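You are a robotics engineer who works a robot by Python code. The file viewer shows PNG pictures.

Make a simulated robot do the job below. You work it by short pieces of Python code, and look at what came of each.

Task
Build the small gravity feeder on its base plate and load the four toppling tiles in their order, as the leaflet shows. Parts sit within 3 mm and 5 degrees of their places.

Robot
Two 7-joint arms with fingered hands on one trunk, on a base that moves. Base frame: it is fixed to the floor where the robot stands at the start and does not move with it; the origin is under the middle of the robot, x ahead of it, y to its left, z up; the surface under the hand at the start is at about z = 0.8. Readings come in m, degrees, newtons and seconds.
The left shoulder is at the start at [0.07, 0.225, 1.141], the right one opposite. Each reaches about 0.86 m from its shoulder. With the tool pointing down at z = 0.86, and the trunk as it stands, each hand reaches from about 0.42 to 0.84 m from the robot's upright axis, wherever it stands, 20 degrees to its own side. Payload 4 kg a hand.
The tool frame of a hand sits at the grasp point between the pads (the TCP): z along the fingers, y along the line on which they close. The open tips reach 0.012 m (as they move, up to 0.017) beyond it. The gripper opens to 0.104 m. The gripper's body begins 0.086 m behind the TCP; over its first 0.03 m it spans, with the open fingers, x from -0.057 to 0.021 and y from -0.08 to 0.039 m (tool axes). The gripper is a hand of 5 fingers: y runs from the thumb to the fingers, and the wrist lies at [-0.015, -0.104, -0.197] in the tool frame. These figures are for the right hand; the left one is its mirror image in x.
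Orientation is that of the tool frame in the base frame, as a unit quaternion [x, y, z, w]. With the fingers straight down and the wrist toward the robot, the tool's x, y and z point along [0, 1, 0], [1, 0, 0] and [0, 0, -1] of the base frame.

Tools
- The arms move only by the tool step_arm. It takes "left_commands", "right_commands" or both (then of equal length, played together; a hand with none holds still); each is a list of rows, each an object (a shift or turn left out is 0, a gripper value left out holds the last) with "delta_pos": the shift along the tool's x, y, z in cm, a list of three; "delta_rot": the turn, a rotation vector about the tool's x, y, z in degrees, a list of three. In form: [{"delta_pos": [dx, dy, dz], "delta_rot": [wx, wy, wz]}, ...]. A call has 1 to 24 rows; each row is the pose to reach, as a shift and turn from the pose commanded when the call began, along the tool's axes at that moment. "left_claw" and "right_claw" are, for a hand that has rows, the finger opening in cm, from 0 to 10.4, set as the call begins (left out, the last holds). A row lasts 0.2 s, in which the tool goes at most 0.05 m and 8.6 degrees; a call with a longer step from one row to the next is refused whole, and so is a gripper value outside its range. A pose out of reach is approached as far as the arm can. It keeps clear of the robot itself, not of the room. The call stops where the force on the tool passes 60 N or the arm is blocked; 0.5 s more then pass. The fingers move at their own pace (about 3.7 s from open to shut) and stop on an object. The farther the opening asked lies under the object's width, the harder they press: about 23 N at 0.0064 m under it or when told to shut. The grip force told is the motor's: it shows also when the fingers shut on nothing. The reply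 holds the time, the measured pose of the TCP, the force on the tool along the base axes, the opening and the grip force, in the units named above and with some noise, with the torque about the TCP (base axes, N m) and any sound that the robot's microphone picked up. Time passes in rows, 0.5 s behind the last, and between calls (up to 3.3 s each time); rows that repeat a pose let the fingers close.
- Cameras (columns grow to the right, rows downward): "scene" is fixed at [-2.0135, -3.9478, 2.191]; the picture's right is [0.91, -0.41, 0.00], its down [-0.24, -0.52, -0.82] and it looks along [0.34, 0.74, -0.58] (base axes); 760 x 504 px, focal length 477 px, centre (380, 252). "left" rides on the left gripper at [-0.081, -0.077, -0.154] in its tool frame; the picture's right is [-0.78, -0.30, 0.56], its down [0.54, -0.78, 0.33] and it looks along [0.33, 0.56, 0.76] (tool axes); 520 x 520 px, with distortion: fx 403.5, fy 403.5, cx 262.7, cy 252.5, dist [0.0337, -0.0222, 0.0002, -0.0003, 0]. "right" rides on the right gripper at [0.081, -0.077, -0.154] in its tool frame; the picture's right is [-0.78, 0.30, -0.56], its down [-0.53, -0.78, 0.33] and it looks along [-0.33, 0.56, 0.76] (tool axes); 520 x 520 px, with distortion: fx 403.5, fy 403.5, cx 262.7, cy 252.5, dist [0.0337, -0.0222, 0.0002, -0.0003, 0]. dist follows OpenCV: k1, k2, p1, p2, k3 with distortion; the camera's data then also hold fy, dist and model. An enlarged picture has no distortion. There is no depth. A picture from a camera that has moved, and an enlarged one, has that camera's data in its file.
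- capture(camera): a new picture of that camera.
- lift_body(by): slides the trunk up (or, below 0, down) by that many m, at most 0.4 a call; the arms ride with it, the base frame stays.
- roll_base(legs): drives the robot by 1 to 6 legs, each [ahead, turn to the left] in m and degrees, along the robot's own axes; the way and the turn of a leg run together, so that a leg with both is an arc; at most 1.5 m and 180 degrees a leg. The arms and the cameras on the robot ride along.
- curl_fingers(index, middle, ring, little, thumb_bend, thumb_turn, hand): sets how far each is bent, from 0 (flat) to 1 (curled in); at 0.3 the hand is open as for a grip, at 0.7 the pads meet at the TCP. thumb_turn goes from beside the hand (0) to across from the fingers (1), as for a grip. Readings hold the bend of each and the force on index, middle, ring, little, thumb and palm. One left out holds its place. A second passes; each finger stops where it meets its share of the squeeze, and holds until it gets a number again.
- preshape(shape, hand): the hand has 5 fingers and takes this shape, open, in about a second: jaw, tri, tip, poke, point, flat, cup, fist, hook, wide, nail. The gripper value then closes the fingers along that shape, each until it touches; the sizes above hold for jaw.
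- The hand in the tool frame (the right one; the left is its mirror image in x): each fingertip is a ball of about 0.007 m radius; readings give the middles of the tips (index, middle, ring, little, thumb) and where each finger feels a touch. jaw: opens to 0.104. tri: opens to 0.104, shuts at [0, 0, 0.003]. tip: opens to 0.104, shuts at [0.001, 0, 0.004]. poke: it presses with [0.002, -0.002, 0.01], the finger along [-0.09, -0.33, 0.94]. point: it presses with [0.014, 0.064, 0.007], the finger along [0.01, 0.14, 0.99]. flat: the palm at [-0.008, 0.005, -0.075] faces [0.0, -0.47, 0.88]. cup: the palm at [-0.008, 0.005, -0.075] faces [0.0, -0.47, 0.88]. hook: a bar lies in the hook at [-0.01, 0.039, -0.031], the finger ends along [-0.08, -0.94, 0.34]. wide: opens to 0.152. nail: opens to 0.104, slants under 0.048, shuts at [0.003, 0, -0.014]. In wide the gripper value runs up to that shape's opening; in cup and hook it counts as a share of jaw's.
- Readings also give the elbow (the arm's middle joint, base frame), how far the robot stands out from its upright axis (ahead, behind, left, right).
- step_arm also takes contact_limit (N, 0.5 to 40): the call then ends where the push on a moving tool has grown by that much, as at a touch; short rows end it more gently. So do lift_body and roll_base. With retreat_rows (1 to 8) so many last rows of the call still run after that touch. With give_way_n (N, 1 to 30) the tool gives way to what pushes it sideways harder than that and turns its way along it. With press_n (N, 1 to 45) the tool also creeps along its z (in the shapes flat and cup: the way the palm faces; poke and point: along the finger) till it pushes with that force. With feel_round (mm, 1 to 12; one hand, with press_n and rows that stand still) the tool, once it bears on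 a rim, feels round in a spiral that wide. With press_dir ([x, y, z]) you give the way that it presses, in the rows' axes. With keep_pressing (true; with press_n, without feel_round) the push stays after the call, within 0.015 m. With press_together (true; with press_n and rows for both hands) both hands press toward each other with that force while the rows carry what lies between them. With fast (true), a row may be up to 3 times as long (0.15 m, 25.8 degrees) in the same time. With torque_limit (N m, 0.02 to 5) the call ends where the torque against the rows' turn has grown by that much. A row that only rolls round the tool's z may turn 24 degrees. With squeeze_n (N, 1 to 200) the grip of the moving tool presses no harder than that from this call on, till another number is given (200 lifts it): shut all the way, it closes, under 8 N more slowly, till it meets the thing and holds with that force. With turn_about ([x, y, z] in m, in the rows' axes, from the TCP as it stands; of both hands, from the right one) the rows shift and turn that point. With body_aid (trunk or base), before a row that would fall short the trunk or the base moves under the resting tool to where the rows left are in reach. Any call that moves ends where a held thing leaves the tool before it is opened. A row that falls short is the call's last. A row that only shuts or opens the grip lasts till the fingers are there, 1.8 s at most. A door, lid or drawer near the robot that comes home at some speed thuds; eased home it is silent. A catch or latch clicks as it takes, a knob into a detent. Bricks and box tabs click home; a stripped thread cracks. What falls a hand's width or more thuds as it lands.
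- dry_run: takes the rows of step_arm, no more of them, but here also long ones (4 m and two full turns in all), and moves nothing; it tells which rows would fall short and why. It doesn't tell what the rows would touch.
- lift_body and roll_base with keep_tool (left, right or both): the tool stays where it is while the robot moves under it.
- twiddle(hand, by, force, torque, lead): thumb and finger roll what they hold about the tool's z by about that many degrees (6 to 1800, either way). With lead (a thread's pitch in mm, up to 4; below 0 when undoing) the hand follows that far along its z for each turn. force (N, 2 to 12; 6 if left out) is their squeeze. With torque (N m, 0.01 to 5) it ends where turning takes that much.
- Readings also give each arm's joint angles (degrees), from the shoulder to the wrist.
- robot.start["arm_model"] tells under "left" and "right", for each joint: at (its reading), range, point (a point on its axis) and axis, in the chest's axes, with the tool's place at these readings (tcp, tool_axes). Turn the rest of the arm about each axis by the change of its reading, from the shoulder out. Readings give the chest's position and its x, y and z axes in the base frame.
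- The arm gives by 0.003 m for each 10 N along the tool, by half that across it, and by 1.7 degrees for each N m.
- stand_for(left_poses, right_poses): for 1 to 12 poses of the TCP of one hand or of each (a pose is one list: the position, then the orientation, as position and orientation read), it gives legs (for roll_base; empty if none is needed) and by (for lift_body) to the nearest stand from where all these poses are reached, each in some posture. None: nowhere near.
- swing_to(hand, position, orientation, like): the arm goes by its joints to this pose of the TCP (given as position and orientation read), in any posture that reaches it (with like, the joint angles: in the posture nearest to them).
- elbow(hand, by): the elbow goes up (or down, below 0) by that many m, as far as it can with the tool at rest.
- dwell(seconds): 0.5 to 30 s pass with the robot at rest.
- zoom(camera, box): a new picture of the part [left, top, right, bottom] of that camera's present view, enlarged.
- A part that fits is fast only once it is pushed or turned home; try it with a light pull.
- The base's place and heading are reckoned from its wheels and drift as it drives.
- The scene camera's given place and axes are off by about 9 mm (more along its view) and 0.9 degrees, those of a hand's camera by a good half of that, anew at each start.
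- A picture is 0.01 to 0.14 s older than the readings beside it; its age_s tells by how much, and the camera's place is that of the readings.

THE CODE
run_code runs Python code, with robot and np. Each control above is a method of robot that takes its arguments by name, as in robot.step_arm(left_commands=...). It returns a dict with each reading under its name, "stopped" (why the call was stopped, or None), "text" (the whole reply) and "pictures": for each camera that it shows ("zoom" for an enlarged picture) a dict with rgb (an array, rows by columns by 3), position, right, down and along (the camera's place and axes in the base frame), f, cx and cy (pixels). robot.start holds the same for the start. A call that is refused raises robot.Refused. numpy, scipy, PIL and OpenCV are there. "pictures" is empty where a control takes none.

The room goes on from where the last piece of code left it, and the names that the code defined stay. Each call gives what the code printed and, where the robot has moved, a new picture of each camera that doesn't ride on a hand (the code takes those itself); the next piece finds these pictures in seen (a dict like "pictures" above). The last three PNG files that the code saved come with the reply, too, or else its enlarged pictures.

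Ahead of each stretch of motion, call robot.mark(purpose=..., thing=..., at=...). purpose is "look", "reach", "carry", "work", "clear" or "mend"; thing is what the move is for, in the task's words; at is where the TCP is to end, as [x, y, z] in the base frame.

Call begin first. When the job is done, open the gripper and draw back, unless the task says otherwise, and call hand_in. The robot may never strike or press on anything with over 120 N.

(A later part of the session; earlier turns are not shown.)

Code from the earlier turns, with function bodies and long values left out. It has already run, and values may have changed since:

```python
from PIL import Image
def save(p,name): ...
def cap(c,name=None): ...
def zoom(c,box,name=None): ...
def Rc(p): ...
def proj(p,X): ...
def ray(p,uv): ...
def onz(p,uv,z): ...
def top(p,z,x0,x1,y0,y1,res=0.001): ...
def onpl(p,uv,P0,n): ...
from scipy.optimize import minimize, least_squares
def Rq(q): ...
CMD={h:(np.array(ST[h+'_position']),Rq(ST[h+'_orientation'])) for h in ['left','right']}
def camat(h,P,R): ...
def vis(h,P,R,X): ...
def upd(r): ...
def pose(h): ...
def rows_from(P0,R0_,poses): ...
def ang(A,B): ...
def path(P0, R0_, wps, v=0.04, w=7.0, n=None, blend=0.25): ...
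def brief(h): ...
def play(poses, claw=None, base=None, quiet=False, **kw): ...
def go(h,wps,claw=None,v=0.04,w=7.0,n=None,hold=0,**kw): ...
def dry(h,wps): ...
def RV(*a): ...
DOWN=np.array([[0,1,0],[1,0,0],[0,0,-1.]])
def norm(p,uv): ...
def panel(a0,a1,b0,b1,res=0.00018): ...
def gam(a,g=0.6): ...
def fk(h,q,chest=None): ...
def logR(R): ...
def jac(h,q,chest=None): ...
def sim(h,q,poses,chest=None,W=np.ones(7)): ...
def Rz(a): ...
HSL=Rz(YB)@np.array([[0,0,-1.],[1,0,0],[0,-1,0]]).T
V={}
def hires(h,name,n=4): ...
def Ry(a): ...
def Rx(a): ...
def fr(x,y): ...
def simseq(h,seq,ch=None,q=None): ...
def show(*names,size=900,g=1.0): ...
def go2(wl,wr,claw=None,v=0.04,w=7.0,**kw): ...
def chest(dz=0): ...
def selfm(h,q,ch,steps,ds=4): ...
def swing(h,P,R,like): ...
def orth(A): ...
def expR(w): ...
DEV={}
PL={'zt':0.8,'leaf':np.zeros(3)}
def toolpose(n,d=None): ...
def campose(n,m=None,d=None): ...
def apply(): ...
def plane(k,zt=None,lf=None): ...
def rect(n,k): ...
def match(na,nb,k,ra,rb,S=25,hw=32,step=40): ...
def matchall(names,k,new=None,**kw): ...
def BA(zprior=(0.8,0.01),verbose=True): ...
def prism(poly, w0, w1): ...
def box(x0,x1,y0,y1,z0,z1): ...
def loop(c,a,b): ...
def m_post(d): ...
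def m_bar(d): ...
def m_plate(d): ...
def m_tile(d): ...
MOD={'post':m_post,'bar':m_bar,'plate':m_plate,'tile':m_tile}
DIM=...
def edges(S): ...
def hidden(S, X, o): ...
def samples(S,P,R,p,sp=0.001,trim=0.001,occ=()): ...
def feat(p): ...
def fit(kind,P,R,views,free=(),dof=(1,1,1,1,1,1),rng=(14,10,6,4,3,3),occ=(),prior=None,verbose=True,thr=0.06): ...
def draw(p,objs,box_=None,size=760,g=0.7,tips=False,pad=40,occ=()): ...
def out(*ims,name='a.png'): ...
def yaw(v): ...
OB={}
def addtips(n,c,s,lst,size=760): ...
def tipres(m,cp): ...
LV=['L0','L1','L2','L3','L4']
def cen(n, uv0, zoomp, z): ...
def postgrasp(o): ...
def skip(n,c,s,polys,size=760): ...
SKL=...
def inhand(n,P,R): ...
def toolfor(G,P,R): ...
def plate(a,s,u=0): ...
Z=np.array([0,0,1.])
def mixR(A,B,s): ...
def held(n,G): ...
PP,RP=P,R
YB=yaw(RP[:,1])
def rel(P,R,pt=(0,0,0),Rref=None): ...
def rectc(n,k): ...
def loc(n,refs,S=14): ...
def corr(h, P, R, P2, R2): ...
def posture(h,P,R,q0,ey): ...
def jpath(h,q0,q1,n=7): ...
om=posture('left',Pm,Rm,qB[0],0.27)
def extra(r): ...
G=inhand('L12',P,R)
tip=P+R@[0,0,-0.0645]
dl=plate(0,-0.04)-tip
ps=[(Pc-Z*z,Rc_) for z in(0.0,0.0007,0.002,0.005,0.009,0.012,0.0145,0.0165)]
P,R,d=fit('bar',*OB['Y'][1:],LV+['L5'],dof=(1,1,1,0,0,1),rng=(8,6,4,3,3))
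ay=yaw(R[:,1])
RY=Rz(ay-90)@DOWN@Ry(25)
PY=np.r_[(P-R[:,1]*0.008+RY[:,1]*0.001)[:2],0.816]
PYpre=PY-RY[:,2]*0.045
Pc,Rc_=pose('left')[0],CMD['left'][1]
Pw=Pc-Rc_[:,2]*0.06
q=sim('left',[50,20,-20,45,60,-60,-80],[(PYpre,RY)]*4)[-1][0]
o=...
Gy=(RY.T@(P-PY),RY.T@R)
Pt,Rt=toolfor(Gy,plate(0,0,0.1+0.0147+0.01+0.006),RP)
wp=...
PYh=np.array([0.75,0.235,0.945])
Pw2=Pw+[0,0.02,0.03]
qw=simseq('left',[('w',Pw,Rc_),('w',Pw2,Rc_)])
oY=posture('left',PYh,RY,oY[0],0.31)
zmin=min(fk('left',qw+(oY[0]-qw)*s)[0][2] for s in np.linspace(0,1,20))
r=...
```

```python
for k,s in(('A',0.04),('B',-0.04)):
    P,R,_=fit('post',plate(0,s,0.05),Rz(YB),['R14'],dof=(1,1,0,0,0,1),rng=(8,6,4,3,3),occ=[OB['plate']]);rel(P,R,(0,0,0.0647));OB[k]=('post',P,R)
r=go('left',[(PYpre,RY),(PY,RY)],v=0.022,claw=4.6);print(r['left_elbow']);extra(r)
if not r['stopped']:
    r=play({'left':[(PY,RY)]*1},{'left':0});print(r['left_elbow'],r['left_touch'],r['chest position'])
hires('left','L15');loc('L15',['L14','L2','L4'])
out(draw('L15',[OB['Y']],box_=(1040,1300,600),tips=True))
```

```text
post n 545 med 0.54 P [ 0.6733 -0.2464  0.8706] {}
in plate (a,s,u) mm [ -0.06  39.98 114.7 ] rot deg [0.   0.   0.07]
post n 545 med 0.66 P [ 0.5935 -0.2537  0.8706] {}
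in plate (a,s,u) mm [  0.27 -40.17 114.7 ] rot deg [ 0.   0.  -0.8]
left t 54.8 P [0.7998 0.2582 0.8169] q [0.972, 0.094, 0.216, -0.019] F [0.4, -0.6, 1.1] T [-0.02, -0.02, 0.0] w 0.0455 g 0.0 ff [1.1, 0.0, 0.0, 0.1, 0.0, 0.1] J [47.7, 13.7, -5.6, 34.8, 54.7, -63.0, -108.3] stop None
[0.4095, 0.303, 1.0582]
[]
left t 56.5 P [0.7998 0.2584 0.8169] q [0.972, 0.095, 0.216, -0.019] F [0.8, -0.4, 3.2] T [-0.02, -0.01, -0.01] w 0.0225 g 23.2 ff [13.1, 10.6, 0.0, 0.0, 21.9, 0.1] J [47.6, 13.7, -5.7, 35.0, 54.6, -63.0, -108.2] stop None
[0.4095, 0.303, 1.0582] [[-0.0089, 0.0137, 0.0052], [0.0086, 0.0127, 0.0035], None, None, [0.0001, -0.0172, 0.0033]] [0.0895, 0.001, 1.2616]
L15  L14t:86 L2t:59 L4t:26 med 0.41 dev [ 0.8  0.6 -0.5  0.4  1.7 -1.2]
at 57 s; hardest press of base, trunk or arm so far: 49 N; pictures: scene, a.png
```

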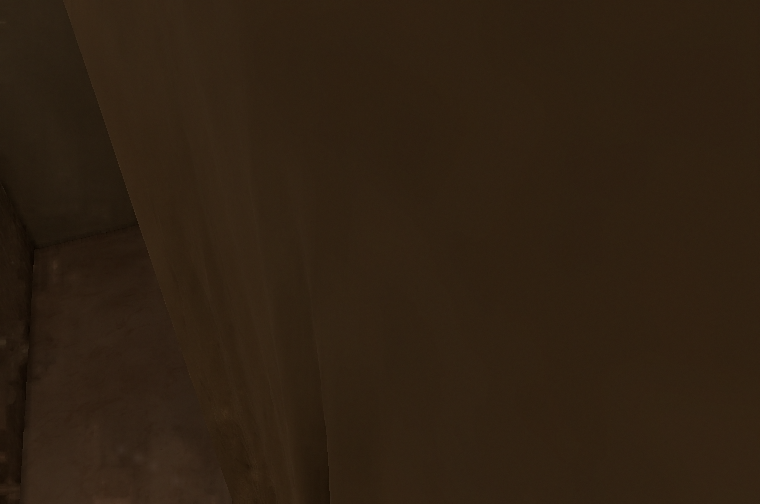

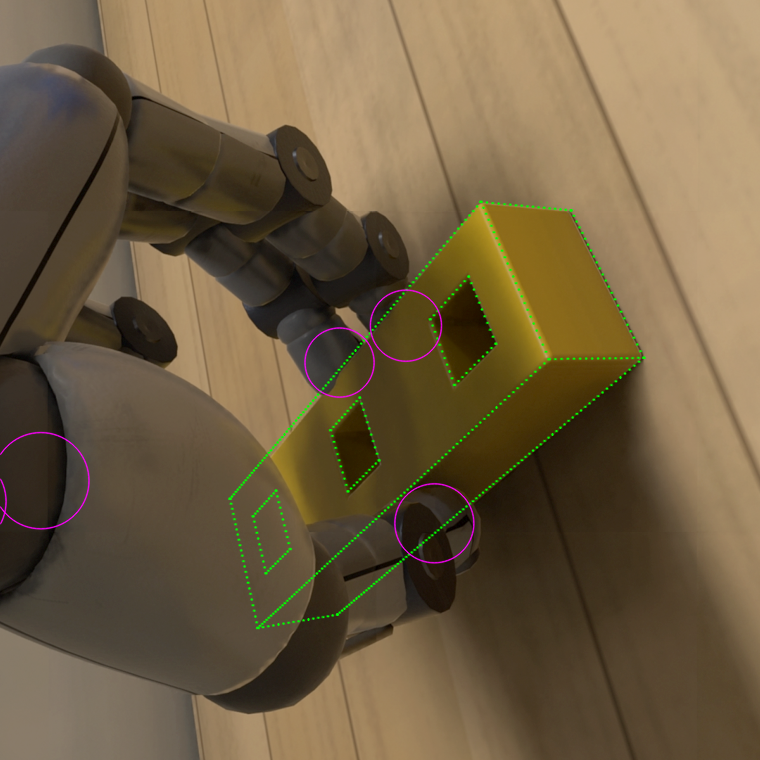

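```python
SKY=skip('L15',(1040,1300),600,[[(0,330),(150,345),(280,455),(315,520),(390,510),(430,480),(480,505),(482,565),(440,615),(300,715),(0,700)]])
P,R,_=fit('bar',*OB['Y'][1:],['L15'],rng=(8,6,4,3,3));G=inhand('L15',P,R)
Pt,Rt=toolfor(G,plate(0.0001,-0.0001,0.1147+0.01+0.006),RP)
wp=[(PY+[-0.008,-0.005,0.04],RY),(PY+[-0.06,-0.10,0.125],RY),(Pt+[0.01,0.08,0.03],Rt),(Pt+[0,0.002,0.018],Rt),(Pt,Rt)]
robot.mark(purpose='carry',thing='yellow crossbar',at=(Pt-0.021*Z).tolist())
r=go('left',wp,v=0.038);print(r['left_elbow'],r['left_touch'],Pt);extra(r)
hires('left','L16');hires('right','R16');V['L16']['skip']=SKY
loc('L16',['L6','R3','R5']);loc('R16',['R5','R6'])
o=('bar',)+held('L16',G)
out(draw('L16',[o,OB['plate'],OB['A'],OB['B']],box_=(1300,1300,750)),draw('R16',[o,OB['A'],OB['B']],box_=(1080,300,330)))
```

```text
bar n 236 med 0.44 P [0.8075 0.2624 0.8108] {}
left t 60.7 P [ 0.6257 -0.2525  0.957 ] q [0.975, 0.039, 0.217, -0.004] F [-0.1, 0.8, -0.4] T [0.03, 0.0, 0.02] w 0.0209 g 15.9 ff [8.2, 8.8, 0.0, 0.0, 17.0, 0.0] J [61.8, -11.7, -74.8, 67.6, 41.9, -55.1, -16.7] stop None
[0.445, 0.1393, 1.1129] [[-0.0093, 0.0128, 0.0043], [0.0087, 0.0127, 0.004], None, None, [-0.0007, -0.0167, 0.0038]] [ 0.6262 -0.2527  0.9569]
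[]
L16  L6t:18 R3t:14 med 0.32 dev [ 0.7 -0.1  0.9  2.   0.7  3.2]
R16  R5t:49 R6t:44 R5l:52 R6l:53 med 0.38 dev [-1.1 -0.4 -0.3 -1.5 -1.6  0.7]
at 61 s; hardest press of base, trunk or arm so far: 49 N; pictures: scene, a.png
```

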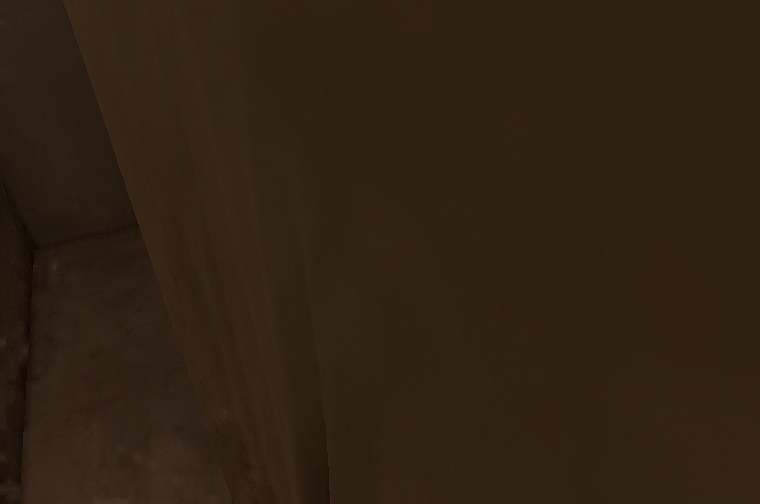

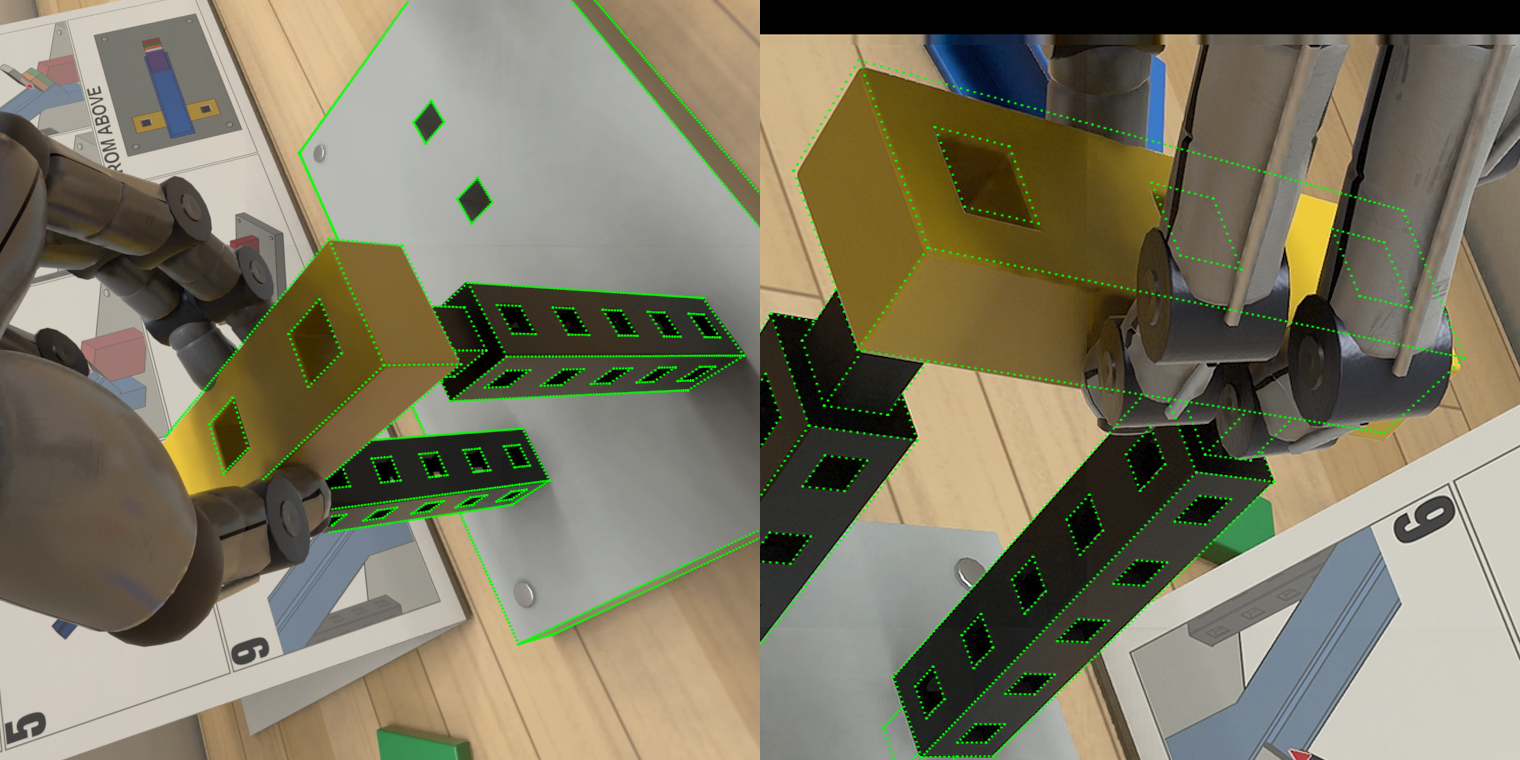

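```python
def xform(S,P,R):
    o=[]
    for s in S:
        t=dict(E=[(R@a+P,R@b+P) for a,b in s['E']])
        if 'N' in s: t['N']=s['N']@R.T;t['D']=s['D']+t['N']@P
        o.append(t)
    return o
def locE(n,keys,occ=(),rng=(10,6,4,3,3)):
    S=sum([xform(MOD[OB[k][0]](DIM[OB[k][0]]),OB[k][1]-PP,OB[k][2]) for k in keys],[])
    MOD['grp']=lambda d:S;DIM['grp']={}
    P,R,_=fit('grp',PP,np.eye(3),[n],occ=occ,rng=rng)
    Pt,Rt=toolpose(n);Pn=PP+R.T@(Pt-P);Rn=R.T@Rt
    P0,R0_=V[n]['tool'];DEV[n]=np.r_[Pn-P0,logR(Rn@R0_.T)];apply();print(n,'dev',(DEV[n]*1e3).round(1))
locE('L16',['plate','A','B'],occ=[o])
SKR=skip('R16',(1080,300),330,[[(410,0),(760,0),(760,200),(690,330),(690,410),(590,430),(470,460),(440,430),(325,430),(325,320),(378,300),(378,240),(410,220)]])
P,R,_=fit('bar',*held('L16',G),['L16','R16'],rng=(12,8,6,4,3,3));G=inhand('L16',P,R);o=('bar',P,R)
for s in(0.04,-0.04):rel(P,R,(0,s,-0.01),RP)
out(draw('L16',[o],box_=(1150,1300,400),size=600),draw('R16',[o],box_=(1080,300,330),size=600))
```

```text
grp n 1124 med 0.53 P [ 0.6332 -0.2497  0.8209] {}
L16 dev [ 1.  -0.3  0.6  2.1  0.3  2.4]
bar n 443 med 0.92 P [ 0.6342 -0.2504  0.9512] {}
in plate (a,s,u) mm [  1.11  40.54 120.03] rot deg [-0.96  0.66 -0.55]
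in plate (a,s,u) mm [  0.33 -39.45 121.05] rot deg [-0.96  0.66 -0.55]
at 61 s; hardest press of base, trunk or arm so far: 49 N; pictures: a.png
```

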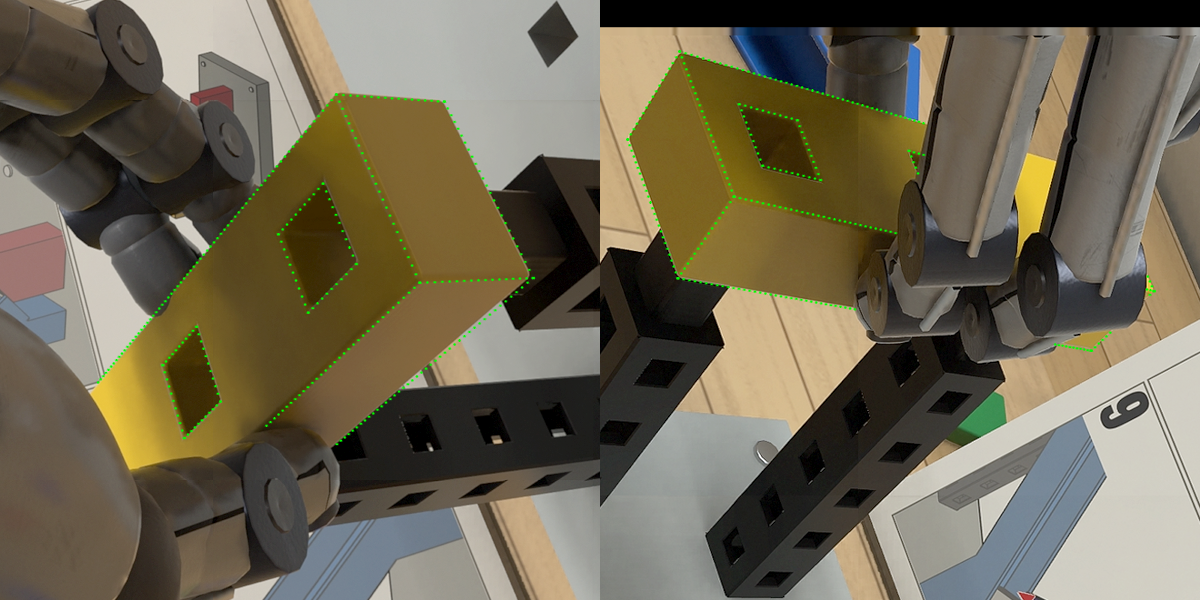

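```python
for vs,fr_ in((['L16'],()),(['R16'],()),(['L16','R16'],('w','t','L','h'))):
    P2,R2,d=fit('bar',P,RP,vs,free=fr_,rng=(12,10,8,6,4,3,3))
    for s in(0.04,-0.04):rel(P2,R2,(0,s,-0.01),RP)
out(draw('L16',[('bar',P2,R2)],box_=(1200,1300,300),size=700,g=0.5),draw('R16',[('bar',P2,R2)],box_=(1080,300,330),size=700,g=0.5))
```

```text
bar n 238 med 0.64 P [ 0.635  -0.2507  0.9506] {}
in plate (a,s,u) mm [  0.99  41.4  119.8 ] rot deg [-1.02  0.23  0.11]
in plate (a,s,u) mm [  1.13 -38.6  120.24] rot deg [-1.02  0.23  0.11]
bar n 209 med 0.57 P [ 0.6361 -0.2482  0.9495] {}
in plate (a,s,u) mm [ -0.83  42.81 119.05] rot deg [ 0.71 -0.19 -1.12]
in plate (a,s,u) mm [ -2.4  -37.17 118.7 ] rot deg [ 0.71 -0.19 -1.12]
bar n 435 med 0.57 P [ 0.6341 -0.2504  0.9515] {'w': 29.73, 't': 18.91, 'L': 111.14, 'h': 12.26}
in plate (a,s,u) mm [  0.92  40.5  120.58] rot deg [-0.08  0.36 -0.53]
in plate (a,s,u) mm [  0.18 -39.49 121.09] rot deg [-0.08  0.36 -0.53]
at 61 s; hardest press of base, trunk or arm so far: 49 N; pictures: a.png
```

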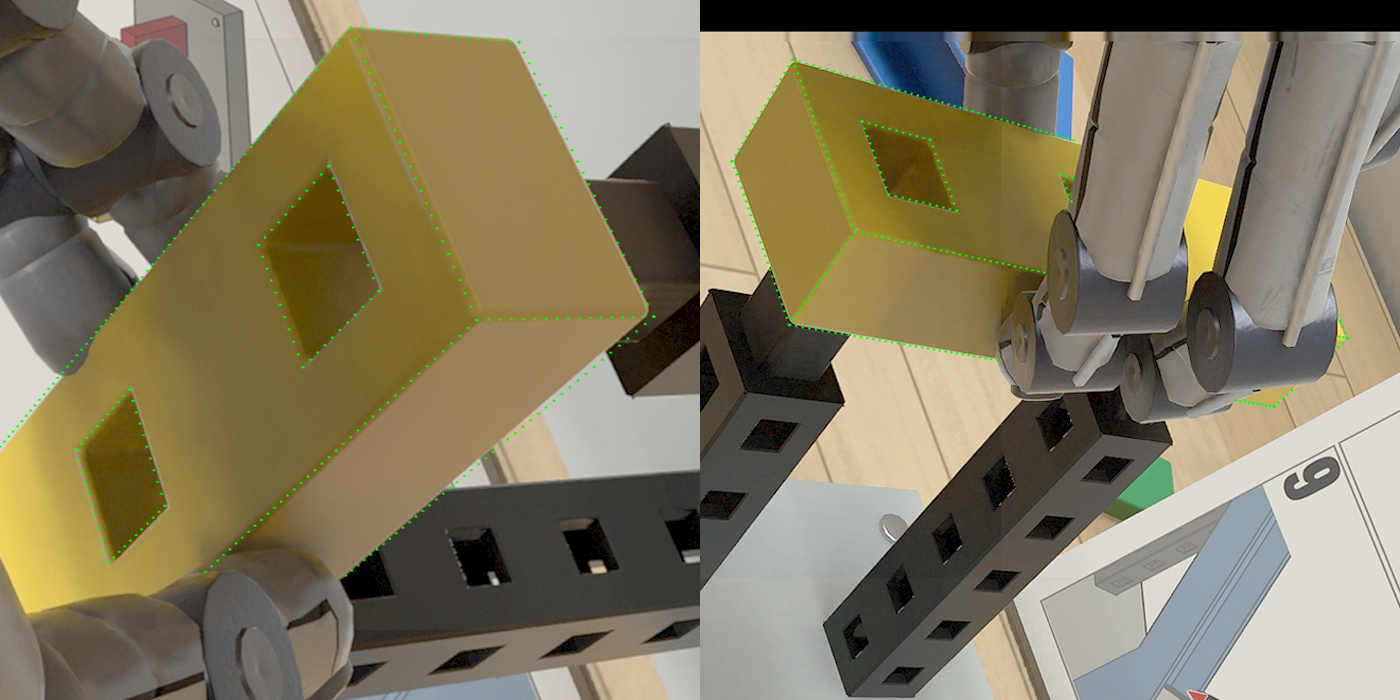

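```python
Rm_=RV(-0.5,0.4,-0.35)@RP
Pc,Rc_=corr('left',P,Rm_,np.r_[plate(0.0001,-0.0001)[:2],P[2]],Rz(0.15)@RP)
ps=[(Pc-Z*z,Rc_) for z in(0.002,0.004,0.0055,0.007,0.009,0.013,0.017,0.020,0.022,0.0235)]
r=play({'left':ps},contact_limit=6);extra(r);print(Pc)
hires('left','L17');hires('right','R17');V['L17']['skip']=SKY
loc('L17',['L6','R3','L16']);loc('R17',['R5','R6'])
o=('bar',)+held('L17',G)
out(draw('L17',[o,OB['A'],OB['B']],box_=(1300,1300,500)),draw('R17',[o,OB['A'],OB['B']],box_=(1050,330,330)))
```

```text
left t 63.2 P [ 0.6253 -0.253   0.936 ] q [0.974, 0.044, 0.223, -0.008] F [-0.6, 1.3, 4.9] T [0.01, 0.02, 0.02] w 0.0226 g 23.0 ff [10.6, 11.1, 0.1, 0.1, 22.2, 0.1] J [67.5, -10.8, -86.8, 66.3, 46.2, -47.5, -8.2] stop None
[]
[ 0.6253 -0.2524  0.9568]
L17  L6t:18 R3t:12 L16t:39 med 0.65 dev [ 0.2 -0.1  0.3 -1.3 -0.2  0.1]
R17  R5t:45 R6t:38 R5l:54 R6l:56 med 0.42 dev [-1.  -0.1 -0.3  0.9 -1.   0.9]
at 63 s; hardest press of base, trunk or arm so far: 49 N; pictures: scene, a.png
```

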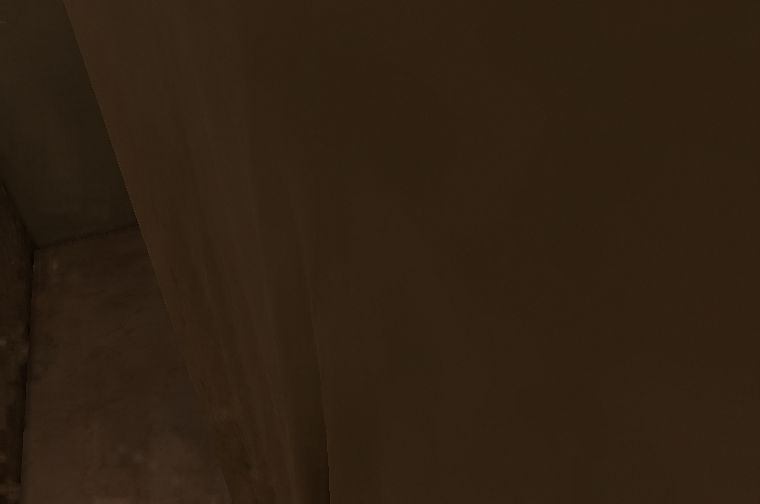

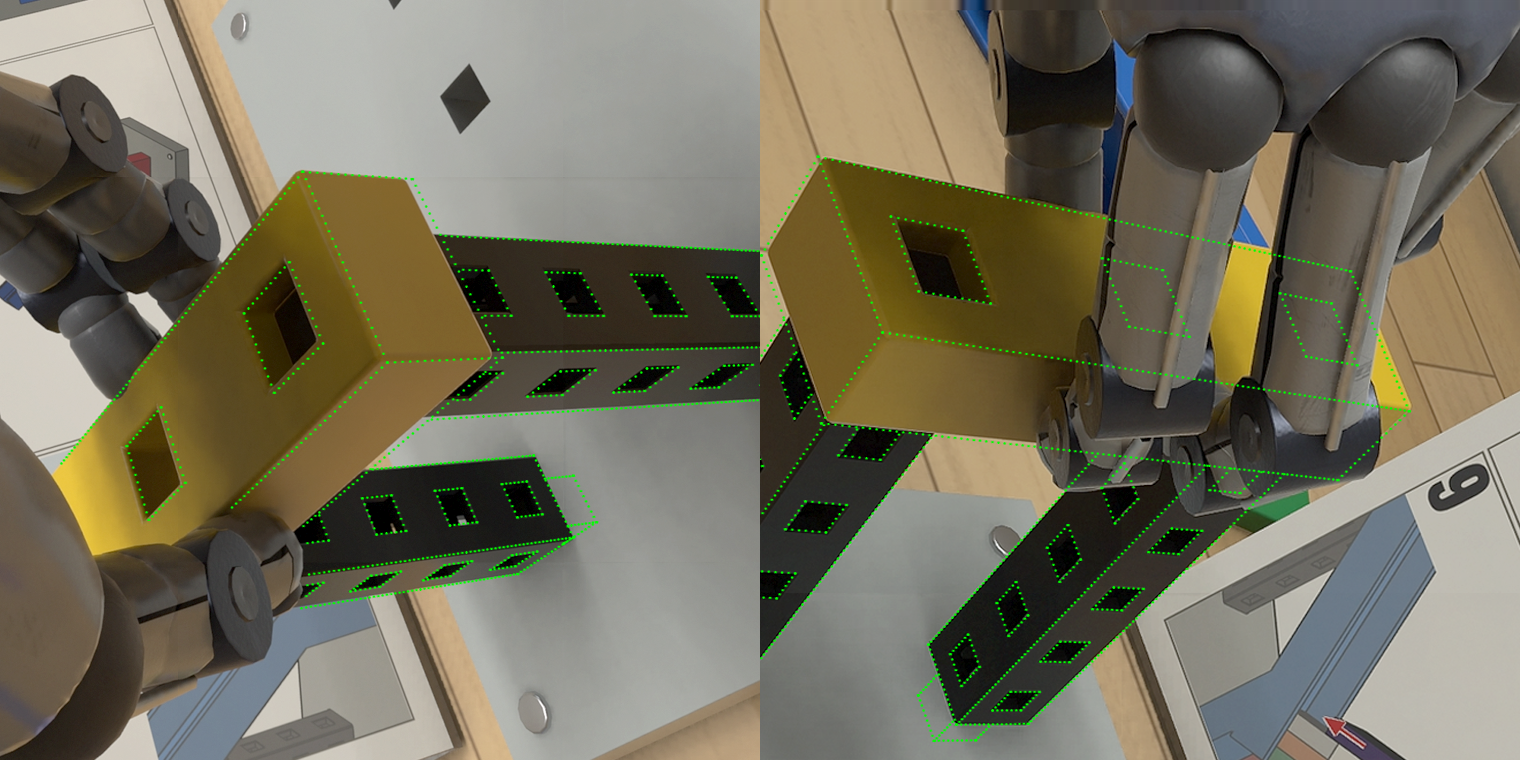

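```python
loc('L9',['L0','L2','L14','R5'])
a=top(V['L9'],0.8326,0.68,0.88,-0.14,0.16,0.00025);b=top(V['L14'],0.8326,0.68,0.88,-0.14,0.16,0.00025)
Image.fromarray(gam((a//2+b//2),0.7)).save('a.png')
Image.fromarray(top(V['L9'],0.8246,0.51,0.63,-0.04,0.08,0.0002)).save('b.png')
```

```text
L9  L0t:77 L2t:53 L14t:108 R5t:37 med 0.51 dev [-1.1  0.9 -0.1  1.   2.8 -1.3]
at 63 s; hardest press of base, trunk or arm so far: 49 N; pictures: a.png, b.png
```

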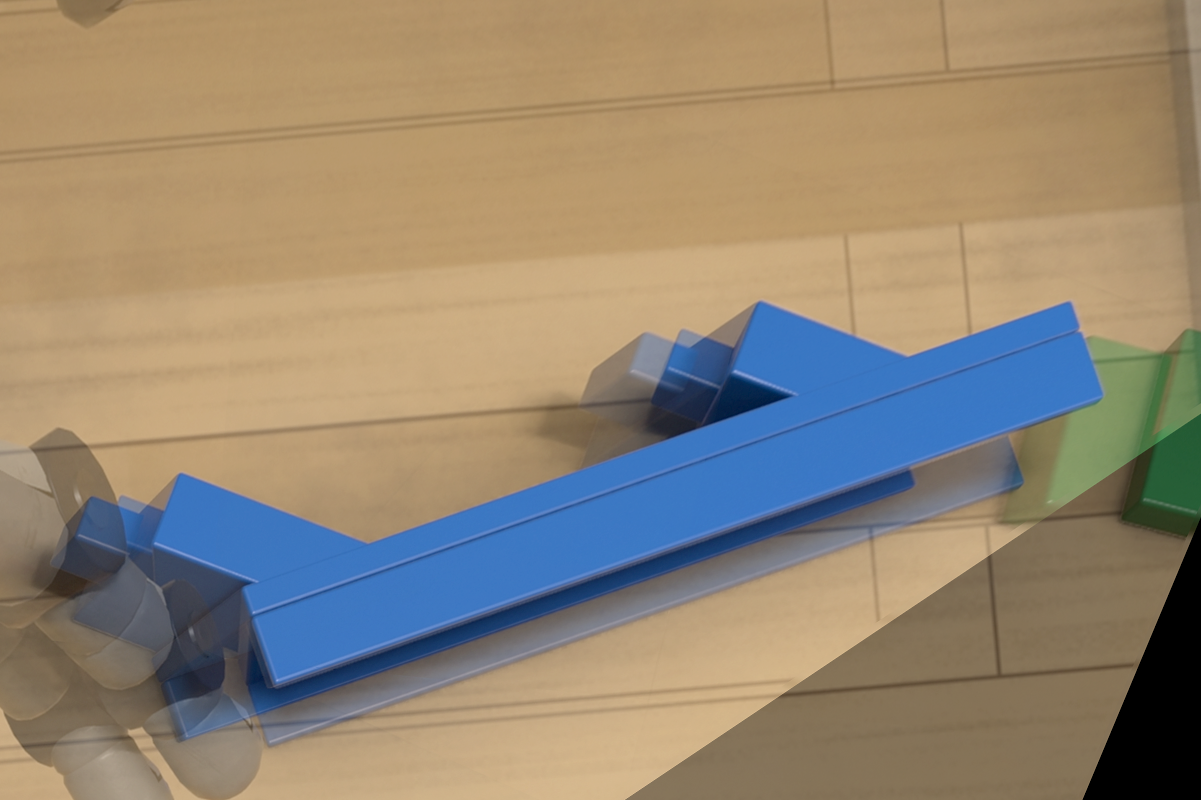

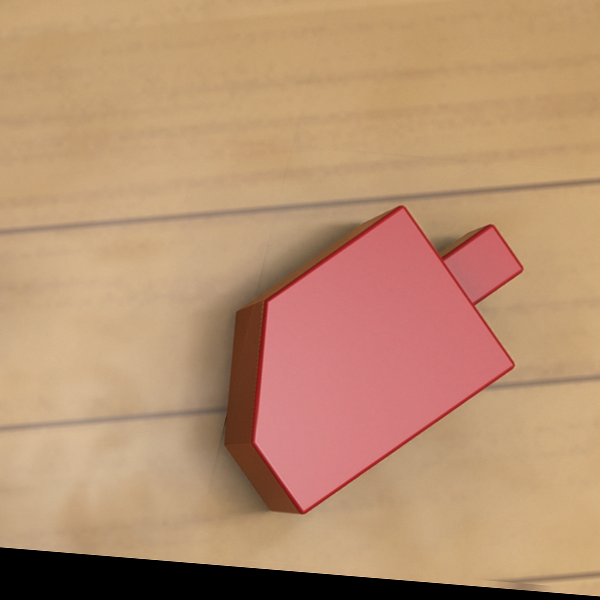

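```python
def tp(uv,x1,y1,res): uv=np.array(uv,float);return np.stack([x1-uv[...,1]*res,y1-uv[...,0]*res],-1)
c=tp([(181,473),(153,546),(761,301),(733,373),(243,588),(1072,301),(1103,399),(276,688)],0.88,0.16,0.00025)
O=c[:2].mean(0);a_=(c[1]-c[0]+c[3]-c[2]);a_/=np.linalg.norm(a_);u_=np.array([a_[1],-a_[0]]);u_*=np.sign(u_@(c[2]-O))
d_=c[2:4].mean(0)-O;th=np.arctan2(d_@a_,d_@u_)-np.arctan2(-0.092,0.12);print('th',np.degrees(th),np.linalg.norm(d_),np.hypot(.092,.12))
a_,u_=a_*np.cos(th)-u_*np.sin(th),u_*np.cos(th)+a_*np.sin(th)
q=(c-O)@np.c_[a_,u_];print(q*1e3)
al=np.arctan2(q[5,1]-q[4,1],q[4,0]-q[5,0]);print(np.degrees(al))
def m_chute(d):
    al=d['al']*10;c=np.array([-np.cos(al),np.sin(al)]);n=np.array([np.sin(al),np.cos(al)]);o=np.array([d['oa'],d['ou']]);w=d['w']/2;wi=d['wi']/2;f=d['f']/2;g=d['g']/2
    slab=lambda n0,n1:[o+n*n0,o+n*n1,o+n*n1+c*d['L'],o+n*n0+c*d['L']]
    zb=lambda a:(o-n*d['t'])[1]+((o-n*d['t'])[0]-a)*np.tan(al)
    zf=max(zb(f),(o-n*d['t'])[1]+(f-(o-n*d['t'])[0])/np.tan(al))
    return [prism(slab(-d['t'],0),-w,w),prism(slab(0,d['r']),-w,-wi),prism(slab(0,d['r']),wi,w),
      prism([(-f,0),(f,0),(f,zf),(-f,zb(-f))],-w,w),prism([(-d['c']-f,d['u']),(-d['c']+f,d['u']),(-d['c']+f,zb(-d['c']+f)),(-d['c']-f,zb(-d['c']-f))],-w,w),
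      box(-g,g,-g,g,-d['l1'],0),box(-d['c']-g,-d['c']+g,-g,g,d['u']-d['l2'],d['u'])]
MOD['chute']=m_chute
o_=q[4]+0.008*np.array([np.sin(al),np.cos(al)])
DIM['chute']=dict(al=al/10,oa=o_[0],ou=o_[1],w=.032,wi=.026,f=.0195,g=.0116,L=.2195,t=.008,r=.018,c=.092,u=.12,l1=.015,l2=.012)
Rch=fr(np.r_[a_,0],np.cross(np.r_[u_,0],np.r_[a_,0]))
for n in['L9']: skip(n,(1040,1040),1040,[[(0,300),(200,280),(335,305),(350,340),(395,365),(412,425),(370,465),(0,700)]])
P,R,d=fit('chute',np.r_[O,0.8166],Rch,['L0','L2','L4','L9','L14','R5'],dof=(1,1,1,0,0,1),free=['al','oa','ou','w','wi','f','g','L','t','r','l1','l2'],rng=(10,8,6,4,3,3));DIM['chute']=d;OB['C']=('chute',P,R);print(np.degrees(d['al']*10),R)
c=tp([(402,205),(515,365),(303,514),(254,444),(266,301)],0.63,0.08,0.0002)
O=c[:2].mean(0);u_=c[2]-c[1]+c[4]-c[0];u_/=np.linalg.norm(u_);a_=np.array([u_[1],-u_[0]]);a_*=np.sign(a_@(c[1]-O));q=(c-O)@np.c_[a_,u_];print(q*1e3)
def m_stop(d):
    g=d['g']/2
    return [prism([(d['a0'],0),(d['a1'],0),(d['a1'],d['H']),(d['af'],d['H']),(d['a0'],d['h'])],-d['w']/2,d['w']/2),box(-g,g,-g,g,-d['l'],0)]
MOD['stop']=m_stop;DIM['stop']=dict(a0=q[0,0],a1=q[1,0],H=q[2,1],af=q[3,0],h=q[4,1],w=.024,g=.0116,l=.0146)
Rs=fr(np.r_[a_,0],np.cross(np.r_[u_,0],np.r_[a_,0]))
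P,R,d=fit('stop',np.r_[O,0.8126],Rs,['L9'],dof=(1,1,1,0,0,1),free=list(DIM['stop']),rng=(10,8,6,4,3,3),prior=lambda P,R,d:[(P[2]-d['w']/2-PL['zt'])/0.00002]);DIM['stop']=d;OB['S']=('stop',P,R);print(R)
out(draw('L14',[OB['C']]),draw('L9',[OB['S']]))
```

```text
th -0.2039289607352845 0.1512771153380444 0.15120846537148638
[[  -9.7732    0.0123]
 [   9.7732   -0.0123]
 [-101.6982  120.1114]
 [ -82.3853  119.9976]
 [  11.5501   24.7535]
 [-129.451   192.7395]
 [-109.3314  208.7242]
 [  31.9584   41.3837]]
49.99115852193363
chute n 3197 med 0.43 P [0.7533 0.1187 0.8167] {'al': 87.2, 'oa': 17.55, 'ou': 29.52, 'w': 31.55, 'wi': 27.32, 'f': 19.18, 'g': 11.31, 'L': 219.78, 't': 7.31, 'r': 18.34, 'l1': 14.88, 'l2': 11.2}
49.96369531358114 [[-0.9339  0.     -0.3576]
 [ 0.3576  0.     -0.9339]
 [ 0.     -1.      0.    ]]
[[-19.588    0.0291]
 [ 19.588   -0.0291]
 [ 19.5466  51.7956]
 [  2.4575  51.7495]
 [-19.5466  33.323 ]]
stop n 373 med 0.15 P [ 0.5728 -0.0114  0.8134] {'a0': -19.85, 'a1': 19.57, 'H': 51.47, 'af': 2.23, 'h': 32.77, 'w': 25.56, 'g': 11.74, 'l': 15.3}
[[-0.8193  0.     -0.5734]
 [-0.5734  0.      0.8193]
 [ 0.      1.      0.    ]]
at 63 s; hardest press of base, trunk or arm so far: 49 N; pictures: a.png
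```

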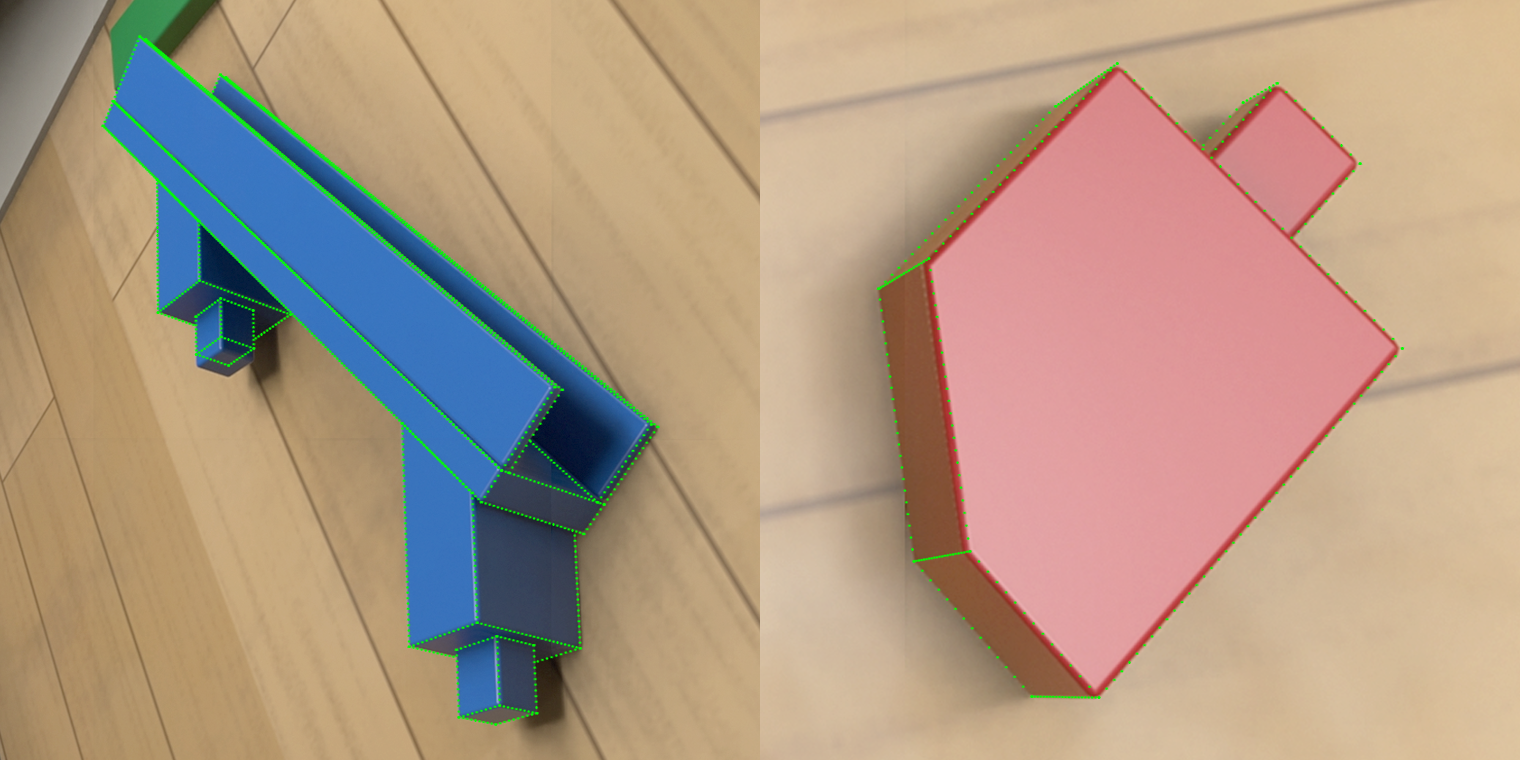

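```python
DIM['chute'].update(l2=0.0149,wi=0.0265)
DIM['stop'].update(w=0.024,a0=-0.0198,a1=0.0198,H=0.0518,h=0.0332,l=0.0149)
P,R,d=fit('stop',*OB['S'][1:],['L9'],dof=(1,1,1,0,0,1),rng=(6,4,3,3),prior=lambda P,R,d:[(P[2]-0.012-PL['zt'])/0.00002]);OB['S']=('stop',P,R)
zt=PL['zt']
def tile_init(n,uvs,x0=0):
    c=onz(V[n],(np.array(uvs,float)-[x0,0])*2080/780,zt+0.008);print(np.linalg.norm(c-np.roll(c,-1,0),axis=1));return c.mean(0)-[0,0,0.004],Rz(yaw(c[1]-c[0]+c[2]-c[3]))
ontable=lambda P,R,d:[(P[2]-d['t']/2-zt)/0.00002]
P,R,d=fit('tile',*tile_init('R3',[(783,319),(838,303),(856,331),(801,348)],780),['R3','L9','R5'],dof=(1,1,1,0,0,1),free=['L','w','t'],prior=ontable);OB['green']=('tile',P,R);print(yaw(R[:,0]))
P,R,d=fit('tile',*tile_init('R5',[(782,119),(818,199),(868,194),(830,116)],780),['R5'],dof=(1,1,1,0,0,1),free=['L','w','t'],prior=ontable);OB['white']=('tile',P,R);print(yaw(R[:,0]))
P,R,d=fit('tile',*tile_init('R5',[(842,4),(921,11),(936,42),(854,37)],780),['R5'],dof=(1,1,1,0,0,1),free=['L','w','t'],prior=ontable);OB['purple']=('tile',P,R);print(yaw(R[:,0]))
c=onz(V['L0'],np.array([(988,597),(1040,580),(1011,650)])*2,zt+0.008);e=(c[1]-c[0])/np.linalg.norm(c[1]-c[0])
P,R,d=fit('tile',(c[0]+c[2])/2+e*0.024-[0,0,0.004],Rz(yaw(e)),['L0','L9'],dof=(1,1,0,0,0,1));OB['orange']=('tile',P,R);print(yaw(R[:,0]))
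out(draw('R3',[OB['green']],size=390),draw('R5',[OB['white']],size=390),draw('R5',[OB['purple']],size=390),draw('L9',[OB['orange']],size=390))
```

```text
stop n 368 med 0.43 P [ 0.5731 -0.0119  0.8126] {}
[0.047  0.0242 0.048  0.0227]
tile n 512 med 0.42 P [ 0.7929 -0.1616  0.8044] {'L': 48.15, 'w': 23.67, 't': 7.53}
-14.509319694442215
[0.0477 0.0253 0.0489 0.0241]
tile n 192 med 0.07 P [ 0.5012 -0.2151  0.8041] {'L': 48.96, 'w': 24.22, 't': 7.07}
-73.76820398269459
[0.0488 0.0233 0.0509 0.0231]
tile n 207 med 0.12 P [ 0.5492 -0.1107  0.8041] {'L': 48.73, 'w': 24.41, 't': 6.94}
14.021447847722111
tile n 189 med 0.85 P [0.5759 0.1187 0.8046] {}
-98.96664434728666
at 63 s; hardest press of base, trunk or arm so far: 49 N; pictures: a.png
```

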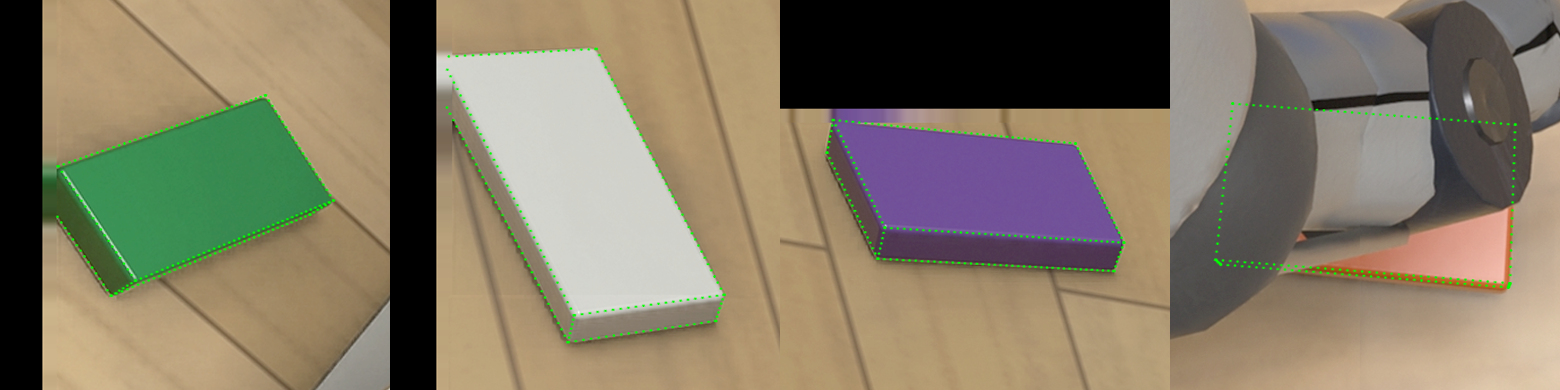

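```python
DIM['tile']=dict(L=0.0478,w=0.0238,t=0.0074)
Pc,Rc_=np.r_[CMD['left'][0][:2],pose('left')[0][2]-0.0005],CMD['left'][1]
Pw=Pc+[-0.01,0.0,0.045];Pw2=Pc+[-0.01,0.03,0.075]
Ppark=np.array([0.70,0.25,1.08]);Rpark=Rc_
qw=simseq('left',[('w',Pw,Rc_),('w',Pw2,Rc_)])
oP=posture('left',Ppark,Rpark,oY[0],0.31);print(oP);jpath('left',qw,oP[0],7)
print(vis('left',Ppark,Rpark,np.array([plate(0.136,0,0),plate(0,0,0.14),(0.76,0.03,0.83),(0.56,0,0.82),(0.79,-.16,0.81)])))
if max(fk('left',qw+(oP[0]-qw)*s)[2][3][1] for s in np.linspace(0,1,20))<0.345 and abs(oP[0][5])<108:
    robot.mark(purpose='clear',thing='yellow crossbar',at=Ppark.tolist())
    r=play({'left':[(Pc,Rc_)]*3},{'left':5.0});extra(r)
    if r['left_width']>0.038:
        r=go('left',[(Pw,Rc_),(Pw2,Rc_)],v=0.03);extra(r)
        r=swing('left',Ppark,Rpark,oP[0]);extra(r);print(r['stands out'])
    hires('left','L18');hires('right','R18');loc('L18',['L9','L14','L0','R5']);loc('R18',['R5','R6'])
    P,R,_=fit('bar',plate(0,0,0.11),RP,['L18','R18'],rng=(10,8,6,4,3,3));OB['Y']=('bar',P,R);rel(P,R,(0,0,0.01),RP)
    out(draw('L18',list(OB.values()),box_=(1040,1040,1040)),draw('R18',[OB['Y'],OB['A'],OB['B']],box_=(950,420,420)))
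```

```text
w [ 71. -10. -85.  71.  48. -53.  -6.] el [0.464 0.147 1.161] wr [ 0.535 -0.155  1.165] err 0.0 0.0 el ymax 0.147 min|J6| 49
   w [ 74.  -5. -83.  79.  50. -57.  -6.] el [0.474 0.179 1.173] wr [ 0.535 -0.125  1.195] err 0.0 0.0 el ymax 0.179 min|J6| 54
(array([  44.9333,   13.1728,    7.7147,   91.4249,   47.702 , -109.8711,  -79.3113]), array([0.3999, 0.3041, 1.0488]), np.float64(4.577566798522237e-16), np.float64(5.276484027746688e-05))
    [ 0.615 -0.222  1.011] z [ 0.43  0.04 -0.9 ] el [0.474 0.179 1.173] wr [ 0.535 -0.125  1.195]
    [ 0.645 -0.185  1.055] z [ 0.43  0.02 -0.9 ] el [0.469 0.197 1.151] wr [ 0.565 -0.085  1.238]
    [ 0.679 -0.126  1.087] z [ 0.43  0.02 -0.9 ] el [0.462 0.217 1.129] wr [ 0.597 -0.024  1.269]
    [ 0.707 -0.046  1.105] z [ 0.43  0.02 -0.9 ] el [0.451 0.238 1.107] wr [0.626 0.055 1.287]
    [0.723 0.047 1.108] z [ 0.43  0.03 -0.9 ] el [0.437 0.26  1.086] wr [0.643 0.147 1.291]
    [0.722 0.148 1.098] z [ 0.43  0.03 -0.9 ] el [0.42  0.282 1.067] wr [0.642 0.247 1.282]
    [0.7  0.25 1.08] z [ 0.43  0.04 -0.9 ] el [0.4   0.304 1.049] wr [0.619 0.347 1.264]
[ -84.0214 -108.0895  118.5196   -5.8758   96.5433]
at 63 s; hardest press of base, trunk or arm so far: 49 N; pictures: none, as the robot has not moved
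```

```python
pts=np.array([plate(0.136,0,0),plate(0,0,0.16),(0.76,0.03,0.83),(0.79,-.16,0.81),(0.57,0,0.82)])
def f(x):
    P=np.array([0.67,0.23,1.07])+x[:3];R=expR(x[3:])@Rc_;c=camat('left',P,R)['position'];wr=P+R@[0.015,-0.104,-0.197]
    return np.r_[np.minimum(vis('left',P,R,pts)-15,0)*0.1,x[:3]*[5,30,30],x[3:]*0.5,(RP.T@(c-PP))[1]*20,max(0,wr[1]-0.37)*50]
x=least_squares(f,np.r_[0,0,0,-0.3,0,0]).x
Ppark=np.array([0.67,0.23,1.07])+x[:3];Rpark=expR(x[3:])@Rc_
print(Ppark,np.degrees(x[3:]),camat('left',Ppark,Rpark)['position'],vis('left',Ppark,Rpark,pts))
oP=posture('left',Ppark,Rpark,oY[0],0.31);print(oP);jpath('left',qw,oP[0],7)
```

```text
[0.6884 0.23   1.07  ] [ -1.9859  14.9056 -11.5872] [0.5827 0.3206 1.2065] [ 53.5635  14.9988  61.8021  16.0541 108.2433]
(array([  52.9216,   18.0383,   -3.082 ,   74.917 ,   62.181 , -114.989 ,  -77.2267]), array([0.422 , 0.3275, 1.0884]), np.float64(1.1303575307950833e-14), np.float64(2.380400620224086e-06))
    [ 0.615 -0.222  1.011] z [ 0.43  0.04 -0.9 ] el [0.474 0.179 1.173] wr [ 0.535 -0.125  1.195]
    [ 0.656 -0.168  1.04 ] z [ 0.39  0.09 -0.92] el [0.472 0.202 1.157] wr [ 0.579 -0.08   1.231]
    [ 0.688 -0.1    1.059] z [ 0.34  0.12 -0.93] el [0.467 0.226 1.142] wr [ 0.622 -0.018  1.257]
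    [ 0.709 -0.022  1.07 ] z [ 0.28  0.12 -0.95] el [0.46  0.251 1.127] wr [0.658 0.06  1.272]
    [0.716 0.062 1.074] z [ 0.22  0.09 -0.97] el [0.45  0.276 1.113] wr [0.681 0.149 1.277]
    [0.709 0.147 1.073] z [ 0.19  0.03 -0.98] el [0.438 0.302 1.1  ] wr [0.689 0.245 1.273]
    [0.688 0.23  1.07 ] z [ 0.18 -0.06 -0.98] el [0.422 0.327 1.088] wr [0.679 0.343 1.263]
at 63 s; hardest press of base, trunk or arm so far: 49 N; pictures: none, as the robot has not moved
```

```python
Rs_=HSL@Ry(25)
def f(x):
    P=np.array([0.64,0.22,1.10])+x[:3];R=expR(x[3:])@Rs_;c=camat('left',P,R)['position'];wr=P+R@[0.015,-0.104,-0.197]
    return np.r_[np.minimum(vis('left',P,R,pts)-12,0)*[0.1,0.1,0.1,0.1,0.0],x[:3]*[5,30,30],x[3:]*0.5,(RP.T@(c-PP))[1]*20,max(0,wr[1]-0.385)*50]
for seed in[(0,0,0),(0,0.3,-0.3),(0,-0.3,0.3),(0.3,0,-0.3)]:
    s=least_squares(f,np.r_[0,0,0,seed]);x=s.x
    Pp=np.array([0.64,0.22,1.10])+x[:3];Rp=expR(x[3:])@Rs_
    print(round(s.cost,2),Pp,np.degrees(x[3:]),camat('left',Pp,Rp)['position'],vis('left',Pp,Rp,pts))
    o=posture('left',Pp,Rp,om[0],0.31);print('  ',o[0].round(0),o[1],fk('left',o[0])[2][5])
```

```text
0.01 [0.6498 0.2191 1.1002] [-7.4818 11.8892  8.8888] [0.5825 0.3274 1.2477] [49.7154 11.9815 18.9763 58.5605 -6.47  ]
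   [ 22.  14.  19. 109.  60. -87.  50.] [0.2951 0.3103 0.9722] [0.5195 0.3855 1.1735]
0.01 [0.6498 0.2191 1.1002] [-7.4818 11.8892  8.8888] [0.5825 0.3274 1.2477] [49.7154 11.9815 18.9763 58.5605 -6.47  ]
   [ 22.  14.  19. 109.  60. -87.  50.] [0.2951 0.3103 0.9722] [0.5195 0.3855 1.1735]
0.46 [0.6537 0.1947 1.0986] [-31.8106 -15.19   -12.5494] [0.577  0.3682 1.1436] [  11.0125   11.6213   35.2203   11.3262 -165.3596]
   [ 20.  13.  15.  83. 107. -73.   4.] [0.2877 0.3035 0.967 ] [0.5772 0.3945 1.0332]
0.07 [0.6176 0.2178 1.1003] [ 23.9751   1.4358 -32.262 ] [0.5879 0.2794 1.2828] [ 43.8859  11.9473  14.0144  85.0931 103.2299]
   [  41.   18.   10.   92.   65. -115.   12.] [0.3794 0.3313 1.0385] [0.6031 0.386  1.247 ]
at 63 s; hardest press of base, trunk or arm so far: 49 N; pictures: none, as the robot has not moved
```

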